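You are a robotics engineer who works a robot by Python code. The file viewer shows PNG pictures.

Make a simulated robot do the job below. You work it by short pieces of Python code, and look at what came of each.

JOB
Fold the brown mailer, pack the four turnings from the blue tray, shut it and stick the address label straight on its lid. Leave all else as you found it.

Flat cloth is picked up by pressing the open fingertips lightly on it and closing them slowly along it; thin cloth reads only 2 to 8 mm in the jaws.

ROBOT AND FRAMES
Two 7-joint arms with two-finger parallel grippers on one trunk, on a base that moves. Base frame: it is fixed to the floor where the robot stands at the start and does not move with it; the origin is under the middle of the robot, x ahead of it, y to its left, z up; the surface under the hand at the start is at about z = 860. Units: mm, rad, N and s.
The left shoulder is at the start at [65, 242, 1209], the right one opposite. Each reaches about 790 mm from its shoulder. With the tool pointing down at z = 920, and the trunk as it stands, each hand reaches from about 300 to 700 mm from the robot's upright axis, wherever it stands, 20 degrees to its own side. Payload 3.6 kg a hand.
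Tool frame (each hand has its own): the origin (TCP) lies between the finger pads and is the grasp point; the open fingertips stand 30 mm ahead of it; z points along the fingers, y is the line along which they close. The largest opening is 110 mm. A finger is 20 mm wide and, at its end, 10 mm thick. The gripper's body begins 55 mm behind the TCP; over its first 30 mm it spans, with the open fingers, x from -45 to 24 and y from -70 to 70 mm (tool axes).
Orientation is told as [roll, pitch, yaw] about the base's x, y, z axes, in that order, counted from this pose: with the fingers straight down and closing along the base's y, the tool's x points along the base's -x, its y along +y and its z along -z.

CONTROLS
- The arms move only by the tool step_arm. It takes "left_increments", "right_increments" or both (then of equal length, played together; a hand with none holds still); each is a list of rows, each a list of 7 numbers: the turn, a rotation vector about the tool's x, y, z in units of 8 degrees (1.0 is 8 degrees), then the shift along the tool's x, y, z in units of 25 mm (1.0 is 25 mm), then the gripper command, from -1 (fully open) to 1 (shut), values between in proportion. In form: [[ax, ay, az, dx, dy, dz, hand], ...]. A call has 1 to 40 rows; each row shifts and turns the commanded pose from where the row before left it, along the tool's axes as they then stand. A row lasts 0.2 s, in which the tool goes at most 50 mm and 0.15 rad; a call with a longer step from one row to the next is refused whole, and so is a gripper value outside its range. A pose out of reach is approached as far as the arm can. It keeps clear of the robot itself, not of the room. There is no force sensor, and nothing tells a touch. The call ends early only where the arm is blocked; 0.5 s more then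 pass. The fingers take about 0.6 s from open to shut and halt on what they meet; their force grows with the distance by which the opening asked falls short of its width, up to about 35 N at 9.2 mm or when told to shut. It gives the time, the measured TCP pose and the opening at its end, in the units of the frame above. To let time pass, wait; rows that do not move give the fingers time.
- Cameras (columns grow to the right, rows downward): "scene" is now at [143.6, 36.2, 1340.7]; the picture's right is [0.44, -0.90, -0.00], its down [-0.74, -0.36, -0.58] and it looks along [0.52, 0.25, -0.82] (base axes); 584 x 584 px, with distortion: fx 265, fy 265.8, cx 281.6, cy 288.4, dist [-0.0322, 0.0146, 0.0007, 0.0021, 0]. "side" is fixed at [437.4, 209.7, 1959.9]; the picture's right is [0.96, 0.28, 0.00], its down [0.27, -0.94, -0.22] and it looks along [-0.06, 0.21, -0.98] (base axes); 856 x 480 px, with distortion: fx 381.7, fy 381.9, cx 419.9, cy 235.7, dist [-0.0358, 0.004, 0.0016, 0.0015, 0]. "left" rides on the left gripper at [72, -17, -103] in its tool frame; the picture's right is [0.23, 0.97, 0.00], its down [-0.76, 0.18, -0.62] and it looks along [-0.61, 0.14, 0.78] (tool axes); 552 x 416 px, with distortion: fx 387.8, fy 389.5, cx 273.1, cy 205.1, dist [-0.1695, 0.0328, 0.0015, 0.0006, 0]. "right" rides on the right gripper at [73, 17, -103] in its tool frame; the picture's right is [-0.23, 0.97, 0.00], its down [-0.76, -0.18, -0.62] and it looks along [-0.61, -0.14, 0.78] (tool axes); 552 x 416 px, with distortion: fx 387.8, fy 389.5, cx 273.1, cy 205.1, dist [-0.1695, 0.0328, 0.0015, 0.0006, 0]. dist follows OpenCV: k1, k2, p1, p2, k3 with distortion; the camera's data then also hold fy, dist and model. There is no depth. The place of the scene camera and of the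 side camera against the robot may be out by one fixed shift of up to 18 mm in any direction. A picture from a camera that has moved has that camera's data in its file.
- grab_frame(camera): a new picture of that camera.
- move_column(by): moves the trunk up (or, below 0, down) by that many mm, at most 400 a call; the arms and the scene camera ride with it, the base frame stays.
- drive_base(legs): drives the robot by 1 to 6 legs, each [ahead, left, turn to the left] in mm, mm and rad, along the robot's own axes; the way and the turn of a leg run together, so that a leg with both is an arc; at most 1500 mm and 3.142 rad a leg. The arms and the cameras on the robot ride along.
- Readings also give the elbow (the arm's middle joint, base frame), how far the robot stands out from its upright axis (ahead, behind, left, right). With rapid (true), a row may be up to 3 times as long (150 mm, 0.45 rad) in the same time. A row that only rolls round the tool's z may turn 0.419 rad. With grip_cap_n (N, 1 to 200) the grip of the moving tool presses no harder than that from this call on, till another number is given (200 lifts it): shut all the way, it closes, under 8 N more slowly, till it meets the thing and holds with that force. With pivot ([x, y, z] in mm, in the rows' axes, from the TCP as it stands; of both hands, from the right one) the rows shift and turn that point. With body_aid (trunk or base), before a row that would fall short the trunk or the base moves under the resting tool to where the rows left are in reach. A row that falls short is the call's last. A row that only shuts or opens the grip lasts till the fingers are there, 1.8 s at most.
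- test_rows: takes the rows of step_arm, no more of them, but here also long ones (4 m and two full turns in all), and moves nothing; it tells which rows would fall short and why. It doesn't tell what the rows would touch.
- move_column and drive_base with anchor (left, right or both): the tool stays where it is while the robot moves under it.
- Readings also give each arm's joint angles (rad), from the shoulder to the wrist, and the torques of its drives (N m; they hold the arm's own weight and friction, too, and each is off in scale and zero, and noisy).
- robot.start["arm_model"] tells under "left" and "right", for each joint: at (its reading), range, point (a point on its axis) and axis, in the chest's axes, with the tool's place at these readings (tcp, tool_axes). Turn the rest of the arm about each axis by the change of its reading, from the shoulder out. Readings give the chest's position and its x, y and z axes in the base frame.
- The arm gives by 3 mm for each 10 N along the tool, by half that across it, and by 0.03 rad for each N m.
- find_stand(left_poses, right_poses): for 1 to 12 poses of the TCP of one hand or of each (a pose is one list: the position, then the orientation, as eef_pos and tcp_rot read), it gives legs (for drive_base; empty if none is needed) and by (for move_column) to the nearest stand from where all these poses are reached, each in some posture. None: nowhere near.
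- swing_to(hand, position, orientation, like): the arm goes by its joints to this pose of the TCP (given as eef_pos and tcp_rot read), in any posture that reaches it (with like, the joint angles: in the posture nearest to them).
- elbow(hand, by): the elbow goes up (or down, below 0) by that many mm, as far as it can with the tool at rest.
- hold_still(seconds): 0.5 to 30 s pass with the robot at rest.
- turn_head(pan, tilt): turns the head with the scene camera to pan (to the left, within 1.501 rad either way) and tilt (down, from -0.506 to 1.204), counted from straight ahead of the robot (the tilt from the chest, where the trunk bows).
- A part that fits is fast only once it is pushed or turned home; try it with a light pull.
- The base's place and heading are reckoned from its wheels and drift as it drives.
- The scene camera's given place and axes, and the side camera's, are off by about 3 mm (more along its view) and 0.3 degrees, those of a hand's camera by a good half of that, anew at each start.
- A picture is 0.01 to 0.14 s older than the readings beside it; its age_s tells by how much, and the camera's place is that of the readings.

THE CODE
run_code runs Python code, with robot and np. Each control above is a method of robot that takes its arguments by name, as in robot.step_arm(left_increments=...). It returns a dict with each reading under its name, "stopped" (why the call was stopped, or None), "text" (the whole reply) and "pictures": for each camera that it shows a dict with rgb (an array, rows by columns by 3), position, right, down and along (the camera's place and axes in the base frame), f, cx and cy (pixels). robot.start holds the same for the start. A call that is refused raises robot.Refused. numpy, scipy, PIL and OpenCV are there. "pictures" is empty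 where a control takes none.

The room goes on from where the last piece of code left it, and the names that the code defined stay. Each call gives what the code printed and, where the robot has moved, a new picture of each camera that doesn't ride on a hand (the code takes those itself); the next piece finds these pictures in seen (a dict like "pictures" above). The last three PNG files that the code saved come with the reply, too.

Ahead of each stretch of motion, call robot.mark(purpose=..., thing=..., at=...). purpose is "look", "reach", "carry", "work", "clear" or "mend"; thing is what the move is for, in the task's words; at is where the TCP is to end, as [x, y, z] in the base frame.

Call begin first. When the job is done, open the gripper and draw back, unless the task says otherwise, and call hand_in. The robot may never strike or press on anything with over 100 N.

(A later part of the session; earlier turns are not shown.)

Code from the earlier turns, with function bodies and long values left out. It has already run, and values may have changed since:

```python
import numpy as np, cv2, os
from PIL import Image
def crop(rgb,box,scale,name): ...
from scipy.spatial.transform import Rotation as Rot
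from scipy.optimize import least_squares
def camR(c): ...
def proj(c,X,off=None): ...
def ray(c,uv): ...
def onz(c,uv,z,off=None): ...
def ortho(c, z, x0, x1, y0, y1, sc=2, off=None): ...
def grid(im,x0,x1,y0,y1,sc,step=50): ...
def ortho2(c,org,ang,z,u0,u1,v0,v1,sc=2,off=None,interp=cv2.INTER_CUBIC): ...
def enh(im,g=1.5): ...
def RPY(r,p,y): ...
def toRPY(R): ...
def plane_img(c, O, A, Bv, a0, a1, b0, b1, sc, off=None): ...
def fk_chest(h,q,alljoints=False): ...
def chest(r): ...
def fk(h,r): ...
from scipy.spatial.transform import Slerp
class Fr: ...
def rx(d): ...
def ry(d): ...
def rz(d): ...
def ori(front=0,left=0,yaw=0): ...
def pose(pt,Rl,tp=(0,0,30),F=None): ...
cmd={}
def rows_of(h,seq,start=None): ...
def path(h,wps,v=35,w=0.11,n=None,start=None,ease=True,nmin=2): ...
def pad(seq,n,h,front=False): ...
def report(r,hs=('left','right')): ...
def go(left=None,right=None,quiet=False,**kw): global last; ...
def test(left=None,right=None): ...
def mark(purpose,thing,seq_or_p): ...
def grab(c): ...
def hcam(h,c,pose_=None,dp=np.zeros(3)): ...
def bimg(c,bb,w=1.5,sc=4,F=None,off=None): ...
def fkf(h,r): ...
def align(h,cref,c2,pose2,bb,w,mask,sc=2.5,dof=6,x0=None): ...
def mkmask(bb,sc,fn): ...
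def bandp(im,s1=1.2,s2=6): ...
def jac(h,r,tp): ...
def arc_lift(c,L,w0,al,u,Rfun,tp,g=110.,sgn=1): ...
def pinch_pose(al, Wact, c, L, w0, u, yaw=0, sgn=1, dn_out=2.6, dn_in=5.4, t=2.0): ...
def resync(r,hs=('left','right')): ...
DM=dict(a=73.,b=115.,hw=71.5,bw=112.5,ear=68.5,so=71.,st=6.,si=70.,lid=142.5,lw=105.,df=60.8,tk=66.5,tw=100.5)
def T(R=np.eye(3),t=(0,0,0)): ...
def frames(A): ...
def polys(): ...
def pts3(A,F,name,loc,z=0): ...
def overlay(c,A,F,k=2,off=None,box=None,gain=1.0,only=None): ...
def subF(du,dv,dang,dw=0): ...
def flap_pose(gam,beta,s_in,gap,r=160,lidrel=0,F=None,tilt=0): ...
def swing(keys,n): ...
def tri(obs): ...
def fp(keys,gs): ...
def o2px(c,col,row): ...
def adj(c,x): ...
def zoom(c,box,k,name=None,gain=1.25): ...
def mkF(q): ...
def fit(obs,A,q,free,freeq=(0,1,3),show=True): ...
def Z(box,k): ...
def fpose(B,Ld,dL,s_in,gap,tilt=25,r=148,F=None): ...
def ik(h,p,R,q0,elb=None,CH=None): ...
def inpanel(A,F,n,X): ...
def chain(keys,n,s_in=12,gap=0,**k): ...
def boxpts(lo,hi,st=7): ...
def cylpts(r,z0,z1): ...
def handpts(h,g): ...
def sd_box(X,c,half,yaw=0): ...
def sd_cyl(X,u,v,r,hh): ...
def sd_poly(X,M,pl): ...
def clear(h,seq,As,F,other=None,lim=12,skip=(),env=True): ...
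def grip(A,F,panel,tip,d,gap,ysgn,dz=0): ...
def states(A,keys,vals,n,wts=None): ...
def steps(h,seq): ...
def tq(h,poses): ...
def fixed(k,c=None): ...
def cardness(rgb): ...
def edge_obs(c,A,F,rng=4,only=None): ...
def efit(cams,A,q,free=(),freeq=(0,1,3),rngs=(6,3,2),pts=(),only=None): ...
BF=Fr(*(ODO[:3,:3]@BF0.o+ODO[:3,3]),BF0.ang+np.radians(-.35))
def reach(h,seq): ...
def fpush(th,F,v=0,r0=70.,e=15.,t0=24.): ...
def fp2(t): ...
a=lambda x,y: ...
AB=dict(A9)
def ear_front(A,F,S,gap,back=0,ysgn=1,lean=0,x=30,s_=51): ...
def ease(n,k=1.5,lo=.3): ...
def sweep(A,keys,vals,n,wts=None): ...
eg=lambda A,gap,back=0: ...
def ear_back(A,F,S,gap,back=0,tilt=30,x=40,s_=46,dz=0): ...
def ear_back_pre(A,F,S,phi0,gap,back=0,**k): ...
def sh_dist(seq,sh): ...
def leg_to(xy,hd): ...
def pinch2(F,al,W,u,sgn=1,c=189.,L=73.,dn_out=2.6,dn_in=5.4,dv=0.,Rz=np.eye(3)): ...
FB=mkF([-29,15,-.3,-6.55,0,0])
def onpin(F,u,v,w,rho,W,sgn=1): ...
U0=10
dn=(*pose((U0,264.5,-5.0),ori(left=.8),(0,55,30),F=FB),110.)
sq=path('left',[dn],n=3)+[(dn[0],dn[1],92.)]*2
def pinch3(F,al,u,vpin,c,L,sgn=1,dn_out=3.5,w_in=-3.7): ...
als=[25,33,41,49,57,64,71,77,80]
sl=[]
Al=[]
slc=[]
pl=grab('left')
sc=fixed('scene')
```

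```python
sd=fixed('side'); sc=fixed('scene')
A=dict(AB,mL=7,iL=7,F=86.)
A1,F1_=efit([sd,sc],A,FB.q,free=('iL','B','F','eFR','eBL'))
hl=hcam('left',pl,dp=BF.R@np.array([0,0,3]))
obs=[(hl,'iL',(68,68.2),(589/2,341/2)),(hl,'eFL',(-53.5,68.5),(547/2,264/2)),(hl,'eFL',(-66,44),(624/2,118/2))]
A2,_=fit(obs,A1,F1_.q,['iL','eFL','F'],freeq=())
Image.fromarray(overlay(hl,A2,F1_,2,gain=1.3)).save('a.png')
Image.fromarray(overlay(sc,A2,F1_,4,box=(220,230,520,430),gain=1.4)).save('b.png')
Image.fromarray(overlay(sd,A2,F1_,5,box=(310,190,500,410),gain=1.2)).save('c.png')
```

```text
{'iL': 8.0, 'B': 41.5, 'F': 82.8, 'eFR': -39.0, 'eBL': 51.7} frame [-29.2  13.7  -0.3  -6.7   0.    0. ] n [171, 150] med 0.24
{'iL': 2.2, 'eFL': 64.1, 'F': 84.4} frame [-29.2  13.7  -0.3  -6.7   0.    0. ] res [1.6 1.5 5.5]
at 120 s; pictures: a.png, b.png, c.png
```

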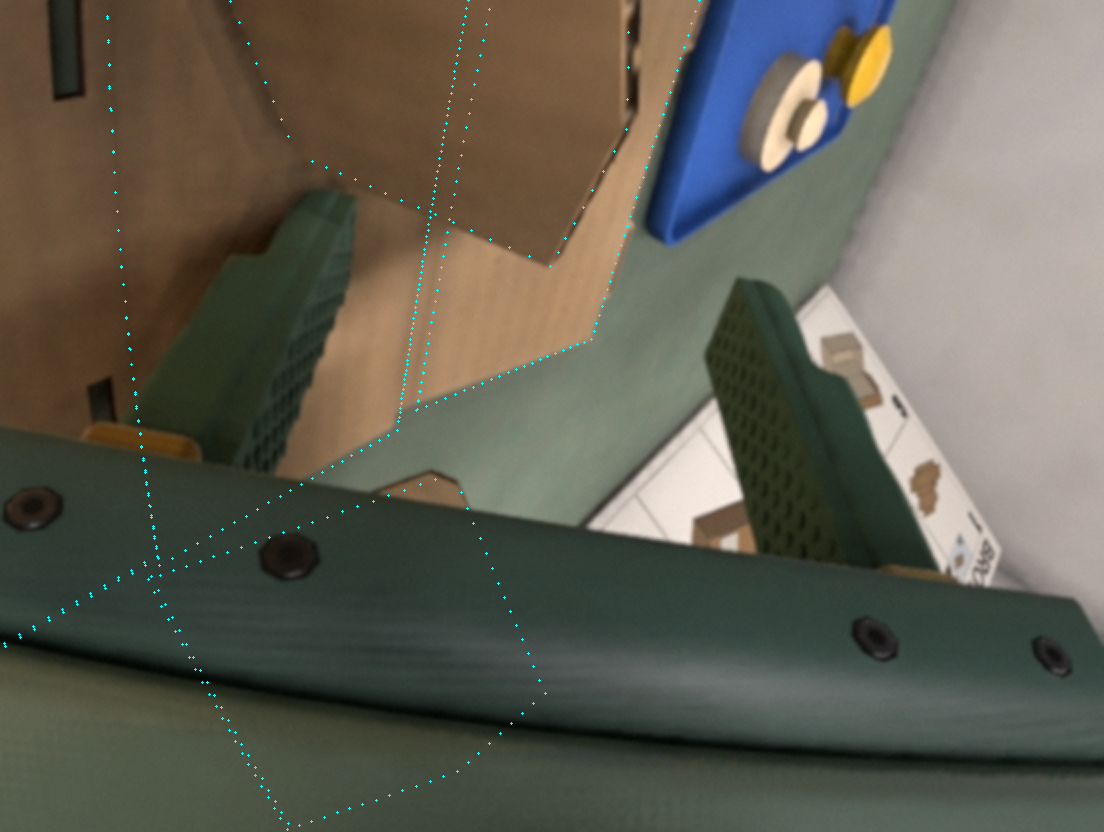

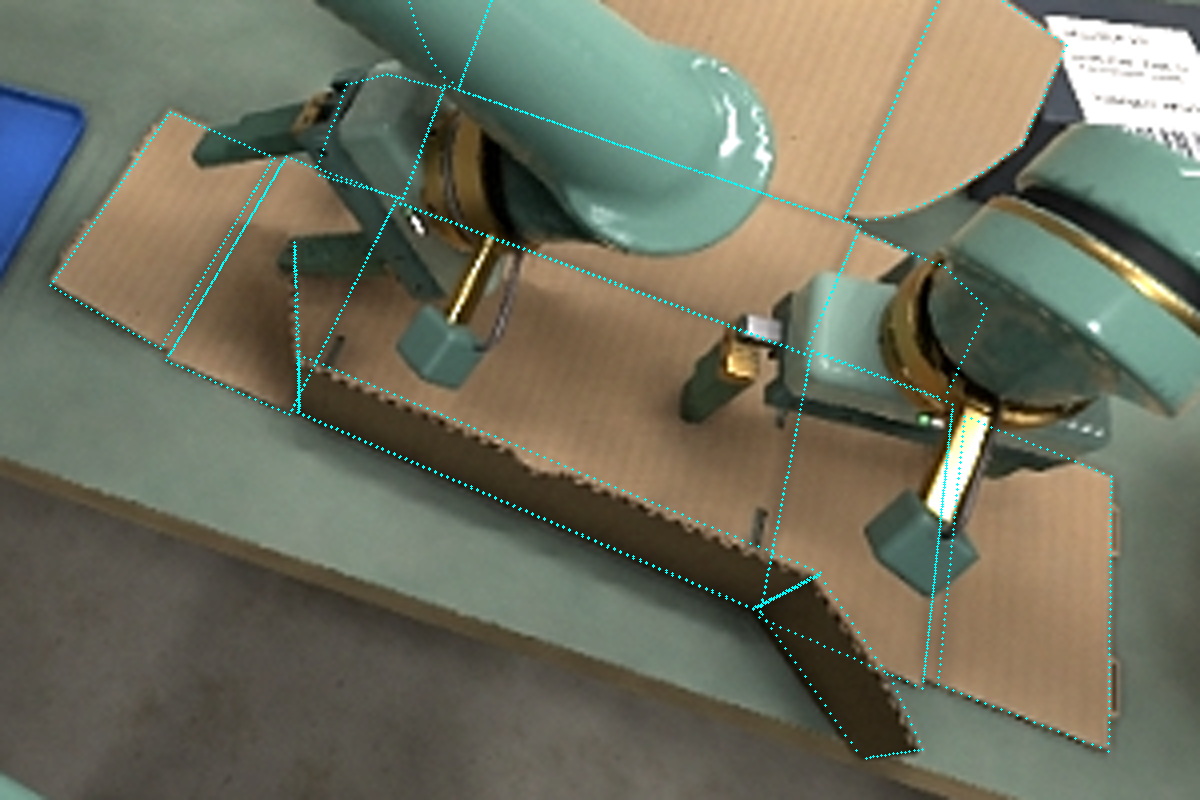

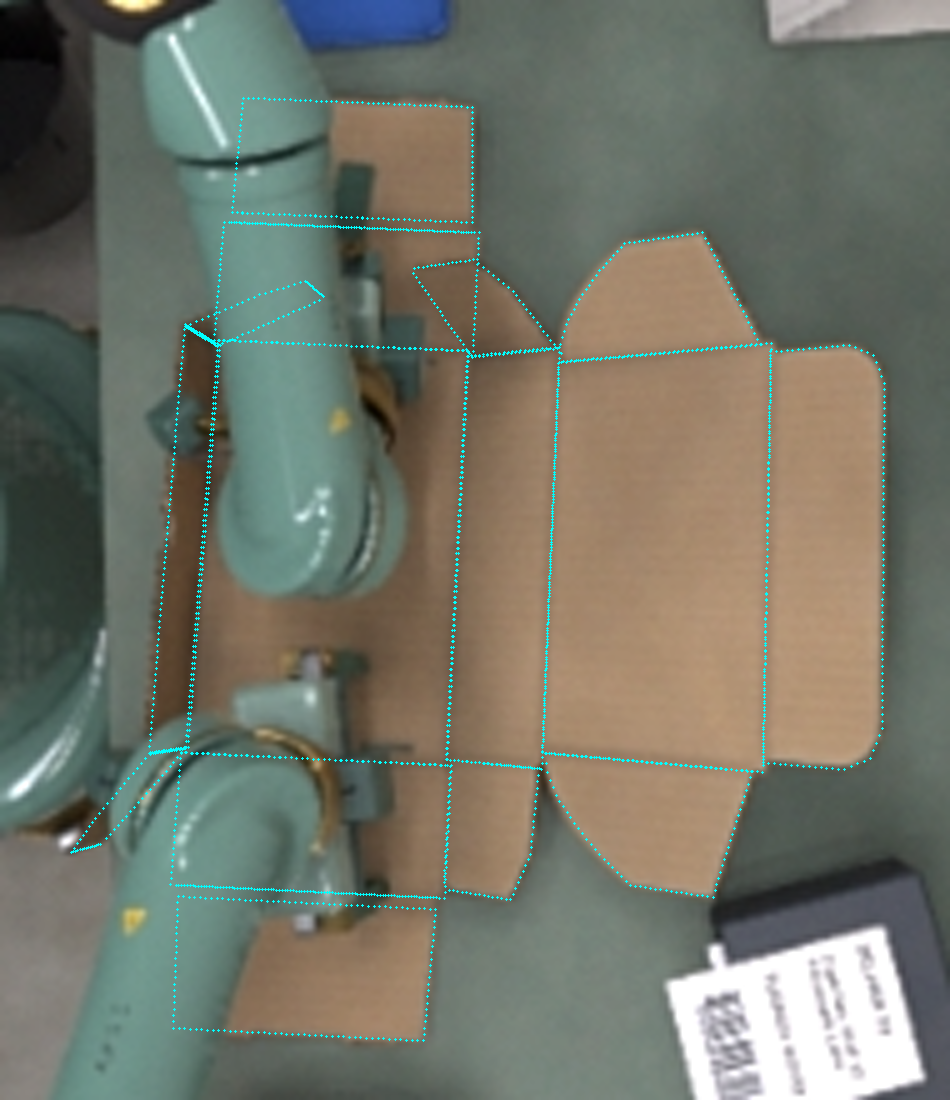

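```python
FB=mkF([-29.2,14.2,-.3,-6.7,0,0]); AB.update(mL=6,iL=5,F=83.3,eFL=64.,eBL=51.,B=41.5)
def low(F,u,v,w,e,W,sgn=1,Rx=np.eye(3)):
    "hand from outside at elevation e; tip edge of the lower pad at (u,v,w)"
    return (*pose((u,v,w),Rx@ori(left=sgn*(90-e)),(0,sgn*W/2,30),F=F),float(W))
UL=22
p,R,g=cmd['left']
wl=[(p+np.array([0,0,9.]),R,72.),onpin(FB,14,176,22,24,72),(*pose((UL,238,38),ori(left=8),F=FB),62.),low(FB,UL,272,15,50,56)]
sL=path('left',wl[:1],n=2,ease=False)+path('left',wl[1:],start=wl[0],v=30,w=.135)
UR=-33; vc=lambda lam:46.5-3*np.radians(lam)
pr,Rr,gr=cmd['right']
wr=[(pr+np.array([0,0,22.]),Rr,110.),onpin(FB,-12,-50,48,9,110),onpin(FB,UR+3,vc(14)-10,50,14,110),onpin(FB,UR,vc(14),22,14,110),onpin(FB,UR,vc(14),7,14,110)]
sR=path('right',wr,v=28); sR=pad(sR,len(sR)+5,'right',front=True)
n=max(len(sL),len(sR)); print(len(sL),len(sR),steps('left',sL),steps('right',sR))
sL=pad(sL,n,'left')
clear('left',sL,AB,FB,('right',sR),lim=14); clear('right',sR,AB,FB,lim=14); reach('left',sL); reach('right',sR)
# the right hand's push on the ear
lam=[14,14,14,18,23,28,33,37,38]; WW=[110,110,104,97,89,81,73,66,63]; ww=[0,-2.2,-2.2,-2.2,-2.2,-2.2,-2.2,-2.2,-2.2]
sE=[onpin(FB,UR,vc(l),w_,l,W) for l,W,w_ in zip(lam,WW,ww)]
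clear('right',sE,dict(AB,eFL=125),FB,('left',sL[-1]),lim=14,skip=('eFL',)); reach('right',sE)
r=test(left=pad(sL,n+len(sE),'left'),right=sR+sE)
```

```text
17 19 (np.float64(0.119), np.float64(11.9)) (np.float64(0.05), np.float64(30.1))
left clear: {'f-/sL': (0.2, 0), 'f-/table': (1.9, 0), 'f+/tray': (6.0, 16), 'f+/table': (8.3, 18), 'f+/iL': (11.3, 18), 'f-/eFL': (11.5, 0)}
right clear: {'f+/table': (-2.7, 4), 'f-/table': (-2.7, 4), 'f+/base': (-0.7, 4), 'f-/sR': (-0.7, 4), 'f-/mR': (-0.7, 4), 'f-/iR': (2.8, 4), 'f-/base': (4.4, 18), 'f+/eFL': (7.4, 14)}
left wrist-shoulder 400 9 481 0
right wrist-shoulder 387 6 461 18
right clear: {'f-/table': (-3.7, 8), 'f-/base': (-1.0, 8)}
right wrist-shoulder 412 8 463 1
every row is in reach
at 120 s; pictures: scene, side
```

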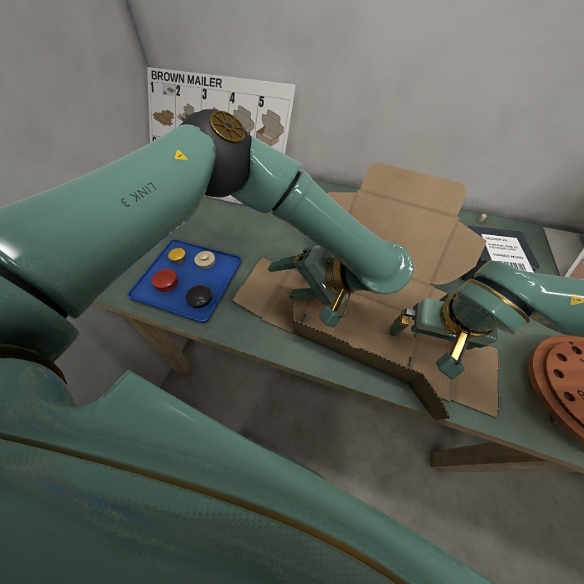

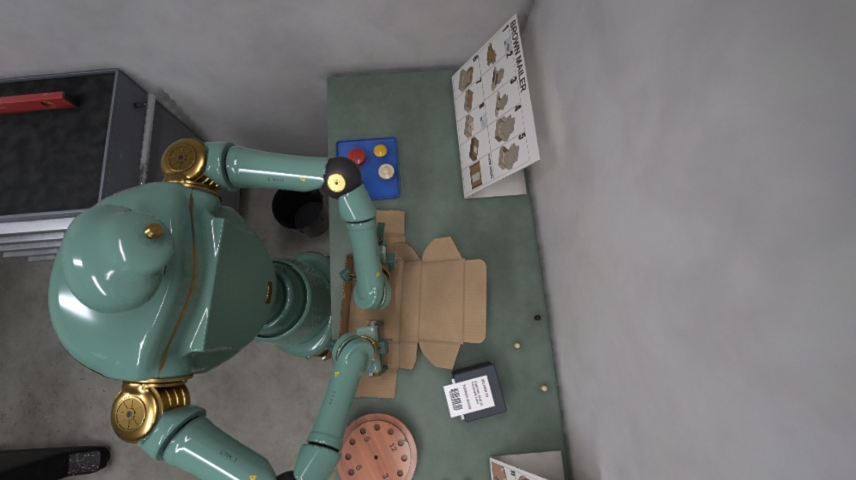

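```python
wl=[(p+np.array([0,0,9.]),R,70.),onpin(FB,14,176,22,24,70),(*pose((UL,238,38),ori(left=8),F=FB),70.),low(FB,UL,269,17,50,70)]
sL=path('left',wl[:1],n=2,ease=False)+path('left',wl[1:],start=wl[0],v=30,w=.135)
wr=[(pr+np.array([0,0,22.]),Rr,110.),onpin(FB,-12,-50,52,9,110),onpin(FB,UR+3,vc(14)-6,55,14,110),onpin(FB,UR,vc(14),25,14,110),onpin(FB,UR,vc(14),9,14,110)]
sR=path('right',wr,v=28); sR=pad(sR,len(sR)+5,'right',front=True); n=max(len(sL),len(sR)); sL=pad(sL,n,'left')
clear('left',sL,AB,FB,('right',sR),lim=14); clear('right',sR[6:],AB,FB,lim=14)
mark('reach','left inner wall and left front ear of the mailer',sL)
r=go(left=sL,right=sR)
pl=grab('left'); hl=hcam('left',pl,dp=BF.R@np.array([0,1.5,0.5]))
Image.fromarray(overlay(hl,AB,FB,2,gain=1.3)).save('a.png')
pr_=grab('right'); hr=hcam('right',pr_)
Image.fromarray(overlay(hr,AB,FB,2,gain=1.3)).save('b.png')
```

```text
left clear: {'f-/sL': (0.6, 0), 'f-/table': (2.3, 0), 'f+/iL': (8.6, 18), 'f+/tray': (9.6, 18), 'f+/table': (10.3, 18), 'f-/eFL': (11.5, 0)}
right clear: {'f-/base': (6.4, 12), 'f-/table': (8.1, 12), 'f+/eFL': (10.1, 8)}
t 125.3 rows 19
left cmd tip [ 20.9 252.2  39.2] | eef-cmd [-0.2 -0.5  0. ] fk-cmd [-0.3 -0.   1.6] rot [-0.1 -0.2  0.3] open 70.0 q [0.981, 1.105, -1.068, 1.717, 2.274, -1.34, 0.749] elbow [-205.  549.  250.]
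right cmd tip [-49.5 124.   23.8] | eef-cmd [0.1 0.4 2.4] fk-cmd [-0.7 -1.   2.8] rot [-0.1  0.1 -0.1] open 109.9 q [1.646, 0.035, -1.85, 1.607, -1.979, 1.234, -1.89] elbow [-113. -203.  321.]
at 125 s; pictures: scene, side, a.png, b.png
```

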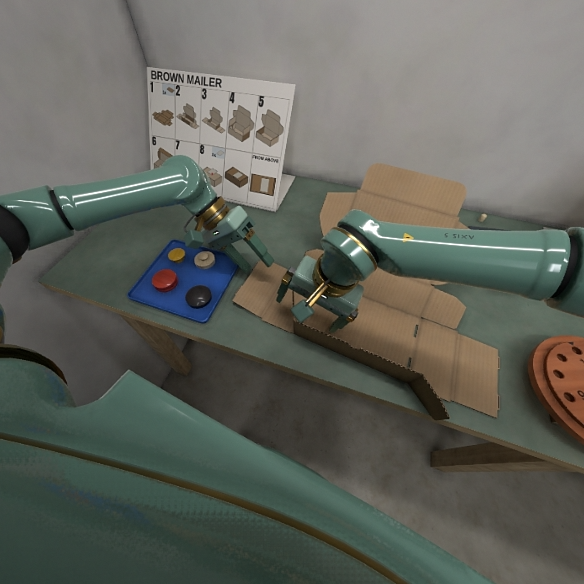

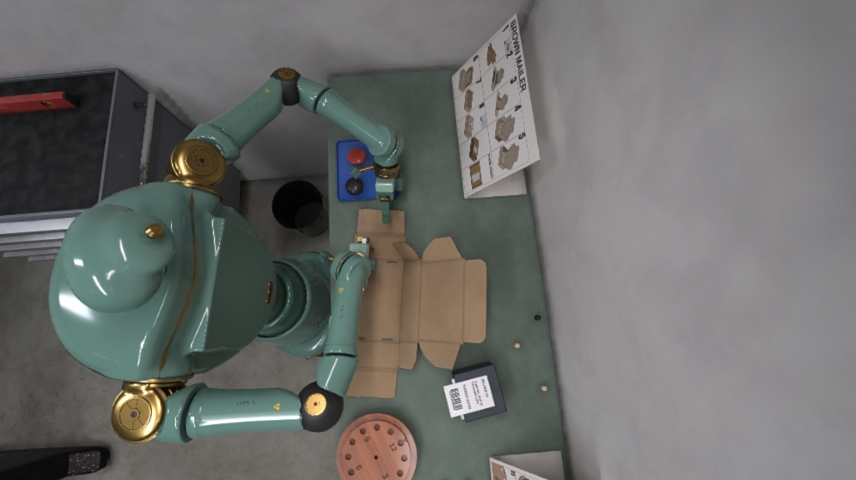

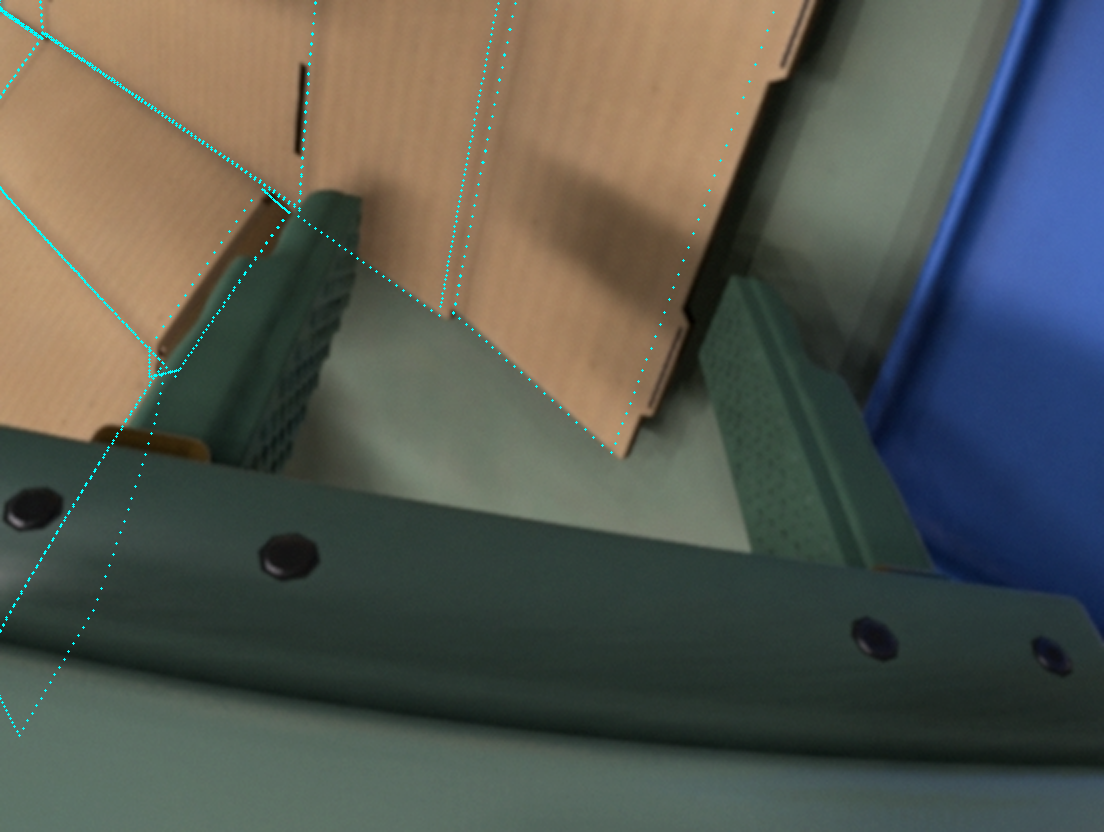

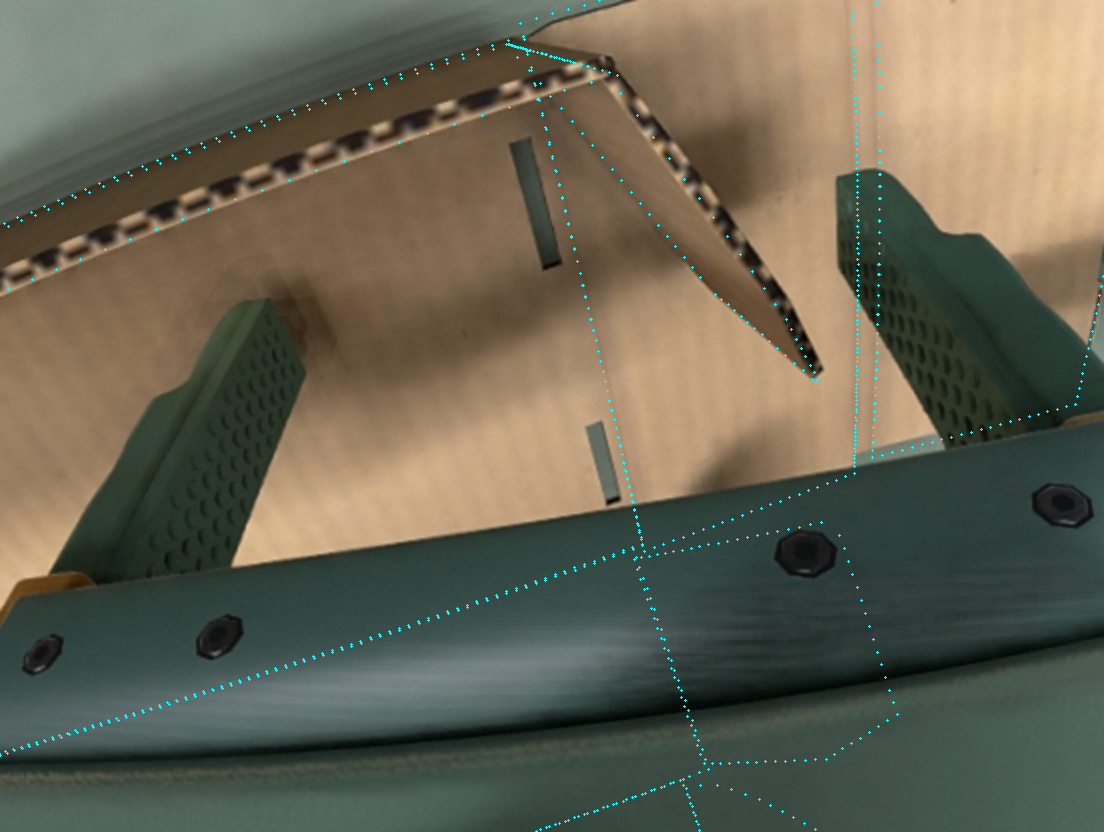

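```python
cmd['right'][0]=cmd['right'][0]+np.array([0,0,2.5])
zoom(pl,(200,0,440,250),4,'a.png',gain=1.4)
```

```text
at 125 s; pictures: a.png
```

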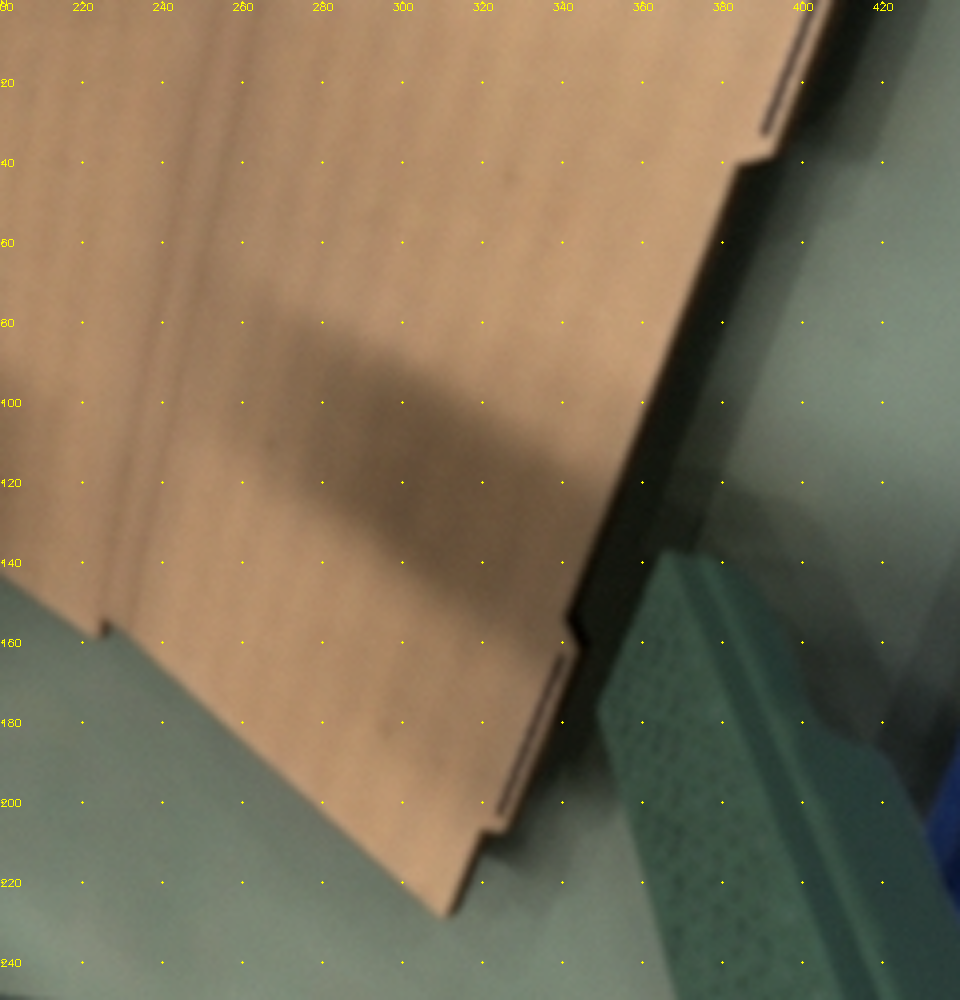

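```python
P=[('sL',(75.5,70.5),(224.7,158.5)),('iL',(68,68.2),(310.5,228.5)),('iL',(25,68.2),(341,154)),('iL',(-25,68.2),(383.5,40.5)),('base',(26,111.8),(153,32.5)),('base',(54,111.8),(150,77)),('mL',(71,0),(226,154.5))]
for fw in (0.,1.5):
  def f(x):
    c=hcam('left',pl,dp=FB.R@np.array([x[0],x[1],fw])); A=dict(AB,mL=x[2]/2,iL=x[2]/2)
    return np.concatenate([proj(c,pts3(A,FB,n,l,1))[0]-px for n,l,px in P])
  s=least_squares(f,[0,0,10]); print(fw,s.x.round(2),s.fun.round(1),'edge',FB.l(pts3(dict(AB,mL=s.x[2]/2,iL=s.x[2]/2),FB,'iL',(20,68.2),-1)[0]).round(1))
```

```text
0.0 [-0.34 -2.11 10.98] [-2.   2.3  0.1  2.3 -0.7  0.8  2.1 -5.3 -0.5  3.4 -0.6  1.1 -2.2 -0.3] edge [ 20.  259.9  13.6]
1.5 [-1.08 -1.24 10.8 ] [-1.4  1.9  0.3  1.  -0.8  0.2  1.3 -4.3  0.6  3.9  0.4  1.3 -1.7 -0.6] edge [ 20.  260.   13.4]
at 125 s; pictures: none, as the robot has not moved
```

```python
FL=mkF(FB.q+np.r_[rz(FB.q[3])@[0.5,1.5,0],0,0,0])   # the blank as the left hand's commands see it from outside
def under(A,F,S,u,depth,e,W):
    g=1 if S=='L' else -1; E=F.l(pts3(A,F,'i'+S,(u,g*DM['si']),-1)[0]); a=np.radians(e)
    return low(F,u,E[1]-g*depth*np.cos(a),E[2]-depth*np.sin(a),e,W,g)
def st(A,S,th,psi): return dict(A,**{'s'+S:float(th),'m'+S:psi/2,'i'+S:psi/2})
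lam=[14,14,14,14,18,23,28,33,37,38]; WW=[110,110,110,104,97,89,81,73,66.5,63]; ww=[5,0,-2.2,-2.2,-2.2,-2.2,-2.2,-2.2,-2.2,-2.2]
sE=[onpin(FB,UR,vc(l),w_,l,W) for l,W,w_ in zip(lam,WW,ww)]
ks=[(0,11,6.5,50),(1,13,8,49.5),(2,17,10,48),(3.5,22,13,46),(4.5,28,17,43),(5,32,20,41),(5,34,21,40)]
sU=[under(st(AB,'L',th,ps),FL,'L',UL,d,e,70) for th,ps,d,e in ks]
sL=[tuple(cmd['left'])]*2+[low(FL,UL,266,12,50,70),low(FL,UL,262.5,8.6,50,70),low(FL,UL,258.5,8.2,50,70)]+sU
print([FL.l(q[0]+q[1]@[0,35,30]).round(1) for q in sL[2:]],steps('left',sL),steps('right',sE))
clear('left',sL,None,FB,('right',sE),lim=14)
mark('work','left front ear and left inner wall of the mailer',sL)
r=go(left=sL,right=sE)
AB=st(dict(AB,eFL=124.),'L',5,34)
pl=grab('left'); hl=hcam('left',pl,dp=BF.R@np.array([0,0,0.5]))
Image.fromarray(overlay(hl,AB,FL,2,gain=1.3)).save('a.png')
pr_=grab('right'); hr=hcam('right',pr_,dp=BF.R@np.array([0,-1.5,3.5]))
Image.fromarray(overlay(hr,AB,FB,2,gain=1.3)).save('b.png')
```

```text
[array([ 22., 266.,  12.]), array([ 22. , 262.5,   8.6]), array([ 22. , 258.5,   8.2]), array([ 22. , 255.7,   8.6]), array([ 22. , 254. ,  12.5]), array([ 22. , 250.8,  18.4]), array([ 22. , 245.4,  25.9]), array([ 22. , 237.9,  32.6]), array([ 22. , 232.1,  36.4]), array([ 22. , 229.6,  38. ])] (np.float64(0.052), np.float64(8.6)) (np.float64(0.087), np.float64(8.1))
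left clear: {'f+/table': (1.5, 4), 'f+/tray': (6.1, 3)}
t 128.4 rows 12
left cmd tip [ 17.5 218.8  64.5] | eef-cmd [-0.7 -0.3  0.4] fk-cmd [-1.7 -0.5 -0.2] rot [ 0.1 -0.2  0.3] open 70.1 q [0.935, 1.08, -1.014, 1.726, 2.391, -1.279, 0.679] elbow [-206.  545.  240.]
right cmd tip [-53.   94.2  21.8] | eef-cmd [-1.   0.7  4.1] fk-cmd [-0.9  1.   4.5] rot [ 0.2 -0.   0.1] open 61.8 q [1.436, 0.401, -1.745, 1.845, -2.03, 0.829, -1.902] elbow [-151. -309.  264.]
at 128 s; pictures: scene, side, a.png, b.png
```

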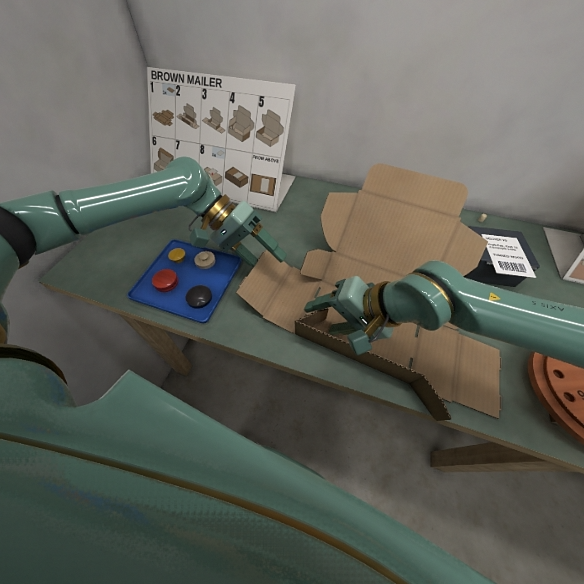

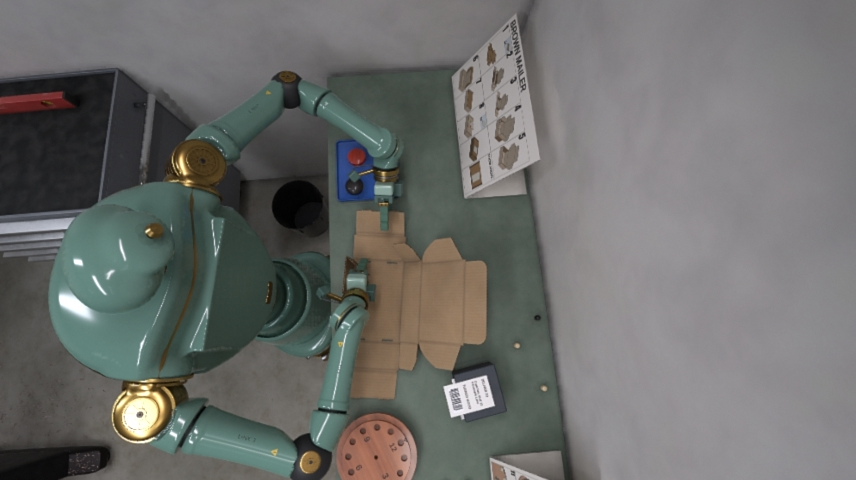

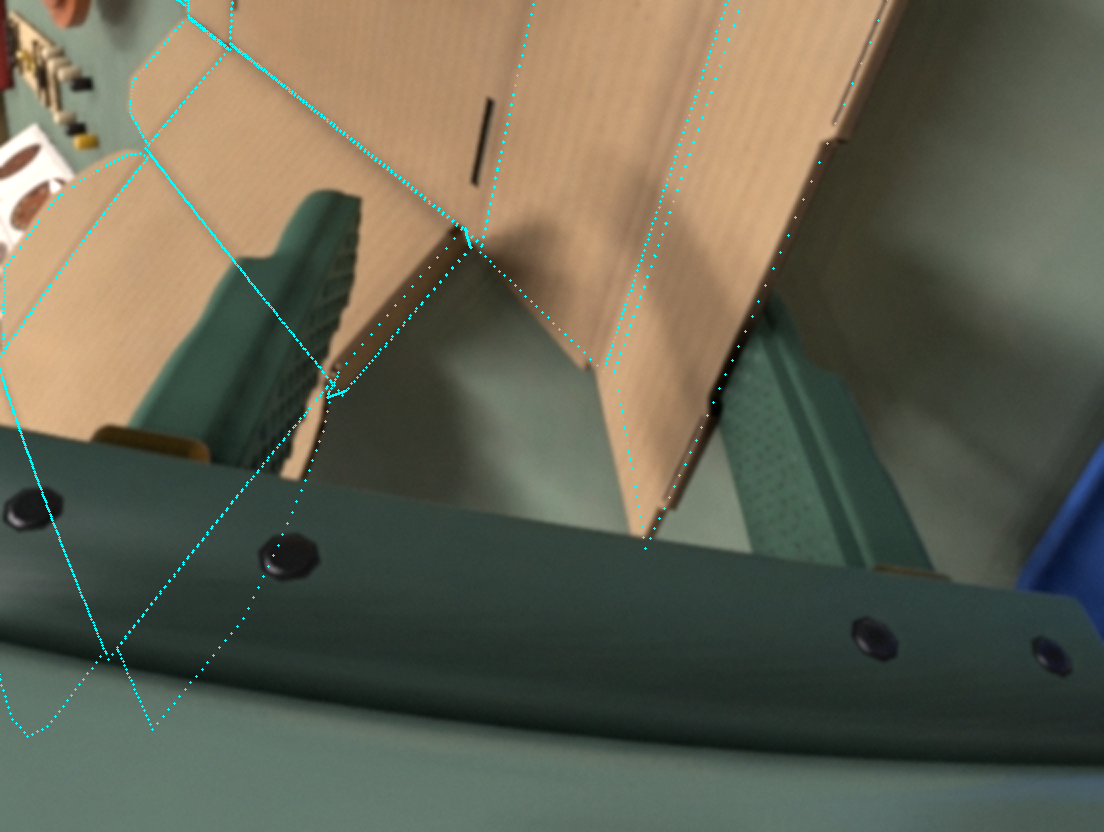

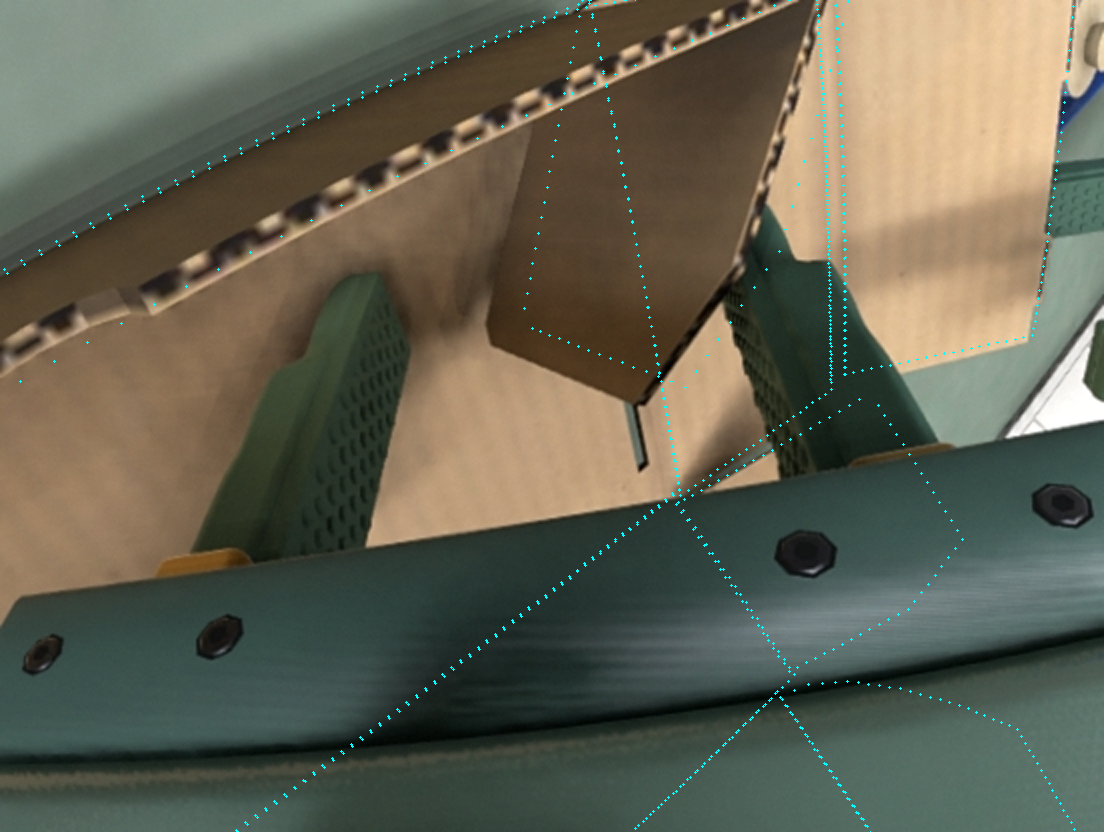

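```python
sd=fixed('side'); sc=fixed('scene')
A1,F1_=efit([sd],AB,FB.q,free=('iL','sL','B')); A1,F2_=efit([sc],AB,FB.q,free=('iL','sL','B'))
zoom(pl,(220,20,440,280),4,'a.png',gain=1.4)
```

```text
{'iL': 2.1, 'sL': 9.1, 'B': 41.6} frame [-29.   11.1  -0.3  -6.7   0.    0. ] n [183] med 0.16
{'iL': -2.3, 'sL': 12.5, 'B': 41.3} frame [-29.2  10.5  -0.3  -6.6   0.    0. ] n [178] med 0.26
at 128 s; pictures: a.png
```

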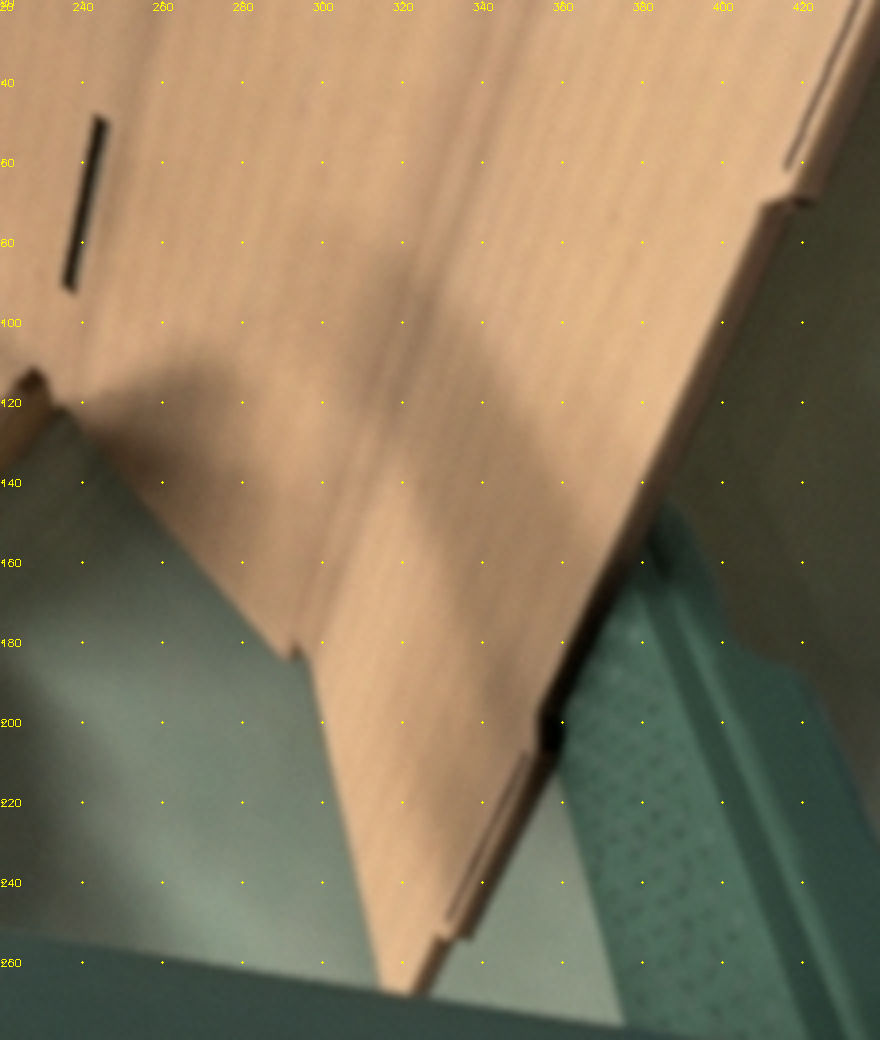

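```python
FB=mkF([-29.1,10.8,-.3,-6.65,0,0])
P=[('sL',(75.5,70.5),(291.5,184.5)),('iL',(25,68.2),(354,197)),('iL',(54,68.2),(329,253)),('iL',(-25,68.2),(410.5,70.5)),('base',(26,110),(244.5,48.5)),('base',(54,110),(236.5,92)),('mL',(71,0),(293,180.5))]
for fw in (0.,1.):
  def f(x):
    c=hcam('left',pl,dp=FB.R@np.array([x[0],x[1],fw])); A=st(AB,'L',x[2],x[3])
    return np.concatenate([proj(c,pts3(A,FB,n,l,1))[0]-px for n,l,px in P])
  s=least_squares(f,[0,0,8,25]); A=st(AB,'L',*s.x[2:]); E=pts3(A,FB,'iL',(20,68.2),-1)[0]
  p,R,g=cmd['left']; print(fw,s.x.round(2),s.fun.round(1),'edge',FB.l(E).round(1),'in tool',((E-p-FB.R@np.array([s.x[0],s.x[1],fw]))@R).round(1))
```

```text
0.0 [-2.62 -0.95  7.67 27.29] [-0.6  1.6  0.3  0.5  0.2 -0.1  0.6 -4.2 -1.1  5.7 -0.9  2.1 -0.3 -0.8] edge [ 20.  248.2  50.8] in tool [-0.4 34.6 10.5]
1.0 [-2.94 -0.56  8.15 26.58] [-0.8  1.4  0.4  0.3  0.4 -0.6  0.4 -3.7 -0.3  6.  -0.1  2.2 -0.5 -1. ] edge [ 20.  248.3  51.2] in tool [-0.7 34.9 11.2]
at 128 s; pictures: none, as the robot has not moved
```

```python
FL=mkF(FB.q+np.r_[rz(FB.q[3])@[2.3,0.7,0],0,0,0]); AB['eFL']=130.
def pinI(A,F,S,u,gap,r=49,dz=0): 
    g=1 if S=='L' else -1
    return grip(A,F,'i'+S,(u,g*r),(0,g),gap,-g,dz)
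UL=19.8
Ap=st(AB,'L',7,31)
p0=cmd['left']; pe=pinI(Ap,FL,'L',UL,0)
Rs=Slerp([0,1],Rot.from_matrix([p0[1],pe[1]])); t0=p0[0]+p0[1]@[0,35,30]; t1=pe[0]+pe[1]@[0,1,30]
s_cl=[]
for x,W in zip([.2,.4,.6,.8,1,1],[56,42,28,14,2,0]):
    R=Rs(x).as_matrix(); Wl=min(70,W+4) if W>2 else 2
    s_cl.append((t0+x*(t1-t0)-R@[0,Wl/2,30],R,float(W)))
def stsweep(A,S,pts,n,wts=(1.3,1)):
    return [st(A,S,a['th'],a['ps']) for a in sweep({},['th','ps'],pts,n,list(wts))]
As1=stsweep(AB,'L',[(7,31),(2.5,50),(1.5,104)],12)
As2=stsweep(AB,'L',[(1.5,104),(45,55),(92,12)],14)
for a in As2: a['eBL']=float(np.interp(a['sL'],[46,92],[51,92]))
s1=[pinI(a,FL,'L',UL,0) for a in As1]; s2=[pinI(a,FL,'L',UL,0) for a in As2]
print(steps('left',s_cl+s1+s2))
clear('left',s1+s2,As1+As2,FB,('right',cmd['right']),lim=30,skip=('iL',)); reach('left',s1+s2)
clear('right',[tuple(cmd['right'])]*len(As2),As2,FB,lim=20,skip=('base','table','eFL'))
r=robot.test_rows(left_increments=rows_of('left',s_cl+s1+s2)); print(r['text'])
```

```text
(np.float64(0.119), np.float64(10.0))
left clear: {'f-/eBL': (16.6, 11), 'f+/eBL': (24.9, 11), 'f-/other': (29.6, 25)}
left wrist-shoulder 399 7 450 0
right clear: {'f+/sL': (0.9, 13), 'f+/mL': (13.0, 13), 'f+/iL': (13.3, 13)}
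every row is in reach
at 128 s; pictures: scene, side
```

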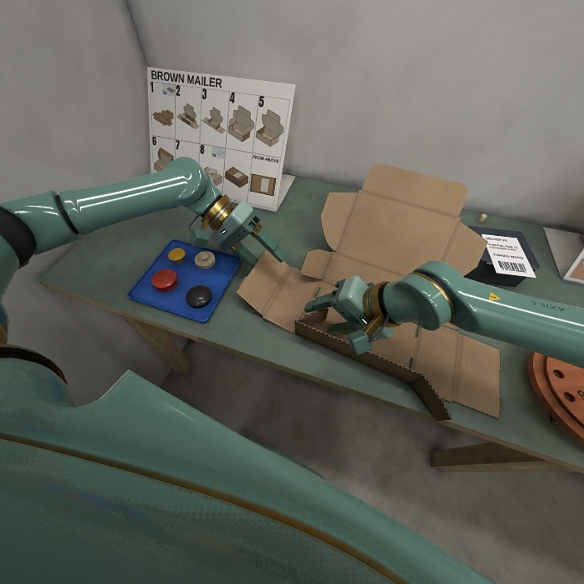

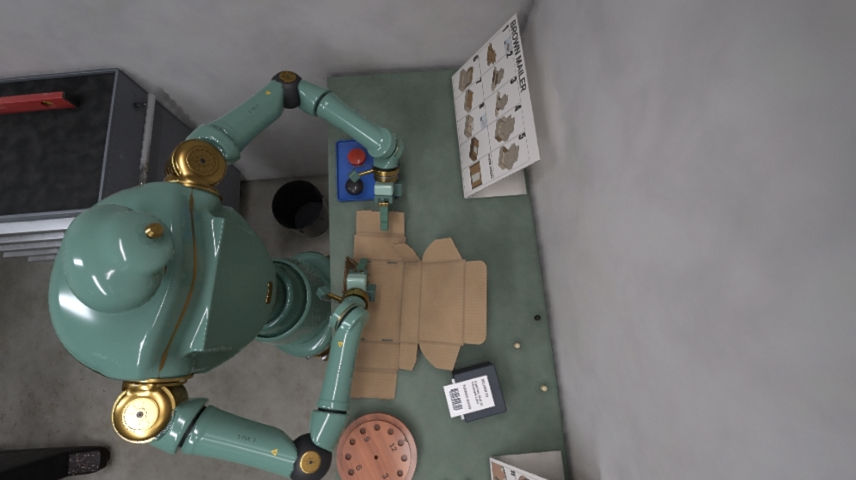

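```python
As2=stsweep(AB,'L',[(1.5,104),(45,56),(90.5,14)],14)
for a in As2: a['eBL']=float(np.interp(a['sL'],[46,92],[51,92]))
s2=[pinI(a,FL,'L',UL,0) for a in As2]
mark('reach','left inner wall of the mailer',s_cl)
r=go(left=s_cl,grip_cap_n=12)
if not r['stopped'] and 0.8<r['left_gripper_width']<5:
    mark('work','left side wall of the mailer',s2)
    r=go(left=s1+s2[:8])
    sc=fixed('scene'); Image.fromarray(overlay(sc,As2[7],FB,4,box=(220,190,480,390),gain=1.3)).save('a.png')
    pr_=grab('right'); hr=hcam('right',pr_,dp=BF.R@np.array([0,0,4]))
    Image.fromarray(overlay(hr,As2[7],FB,2,gain=1.3)).save('b.png'); print(As2[7])
```

```text
t 133.1 rows 6
left cmd tip [ 19.6 237.8  41.8] | eef-cmd [-1.5 -0.  -0.3] fk-cmd [-0.4 -0.   1.2] rot [-0.3 -0.1  0.4] open 2.7 q [0.864, 1.08, -0.986, 1.635, 2.466, -1.293, 0.536] elbow [-211.  542.  233.]
t 137.6 rows 20
left cmd tip [ 10.5 160.  109.6] | eef-cmd [ 0.4 -0.1 -1.2] fk-cmd [-0.2 -0.1  0.1] rot [-0.1  0.1  0.2] open 2.7 q [1.688, 0.527, -1.623, 1.815, 2.22, -2.115, 2.018] elbow [-72. 396. 340.]
{'F': 83.3, 'B': 41.5, 'Ld': -0.3208482941021449, 'Tk': 0, 'eFL': 130.0, 'eFR': -39.0, 'eBL': 55.72074267496918, 'eBR': 0, 'dL': 22, 'dR': 0, 'sL': 51.29644300118493, 'sR': 0, 'mL': 25.093949384068495, 'mR': 0, 'iL': 25.093949384068495, 'iR': 0}
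at 138 s; pictures: scene, side, a.png, b.png
```

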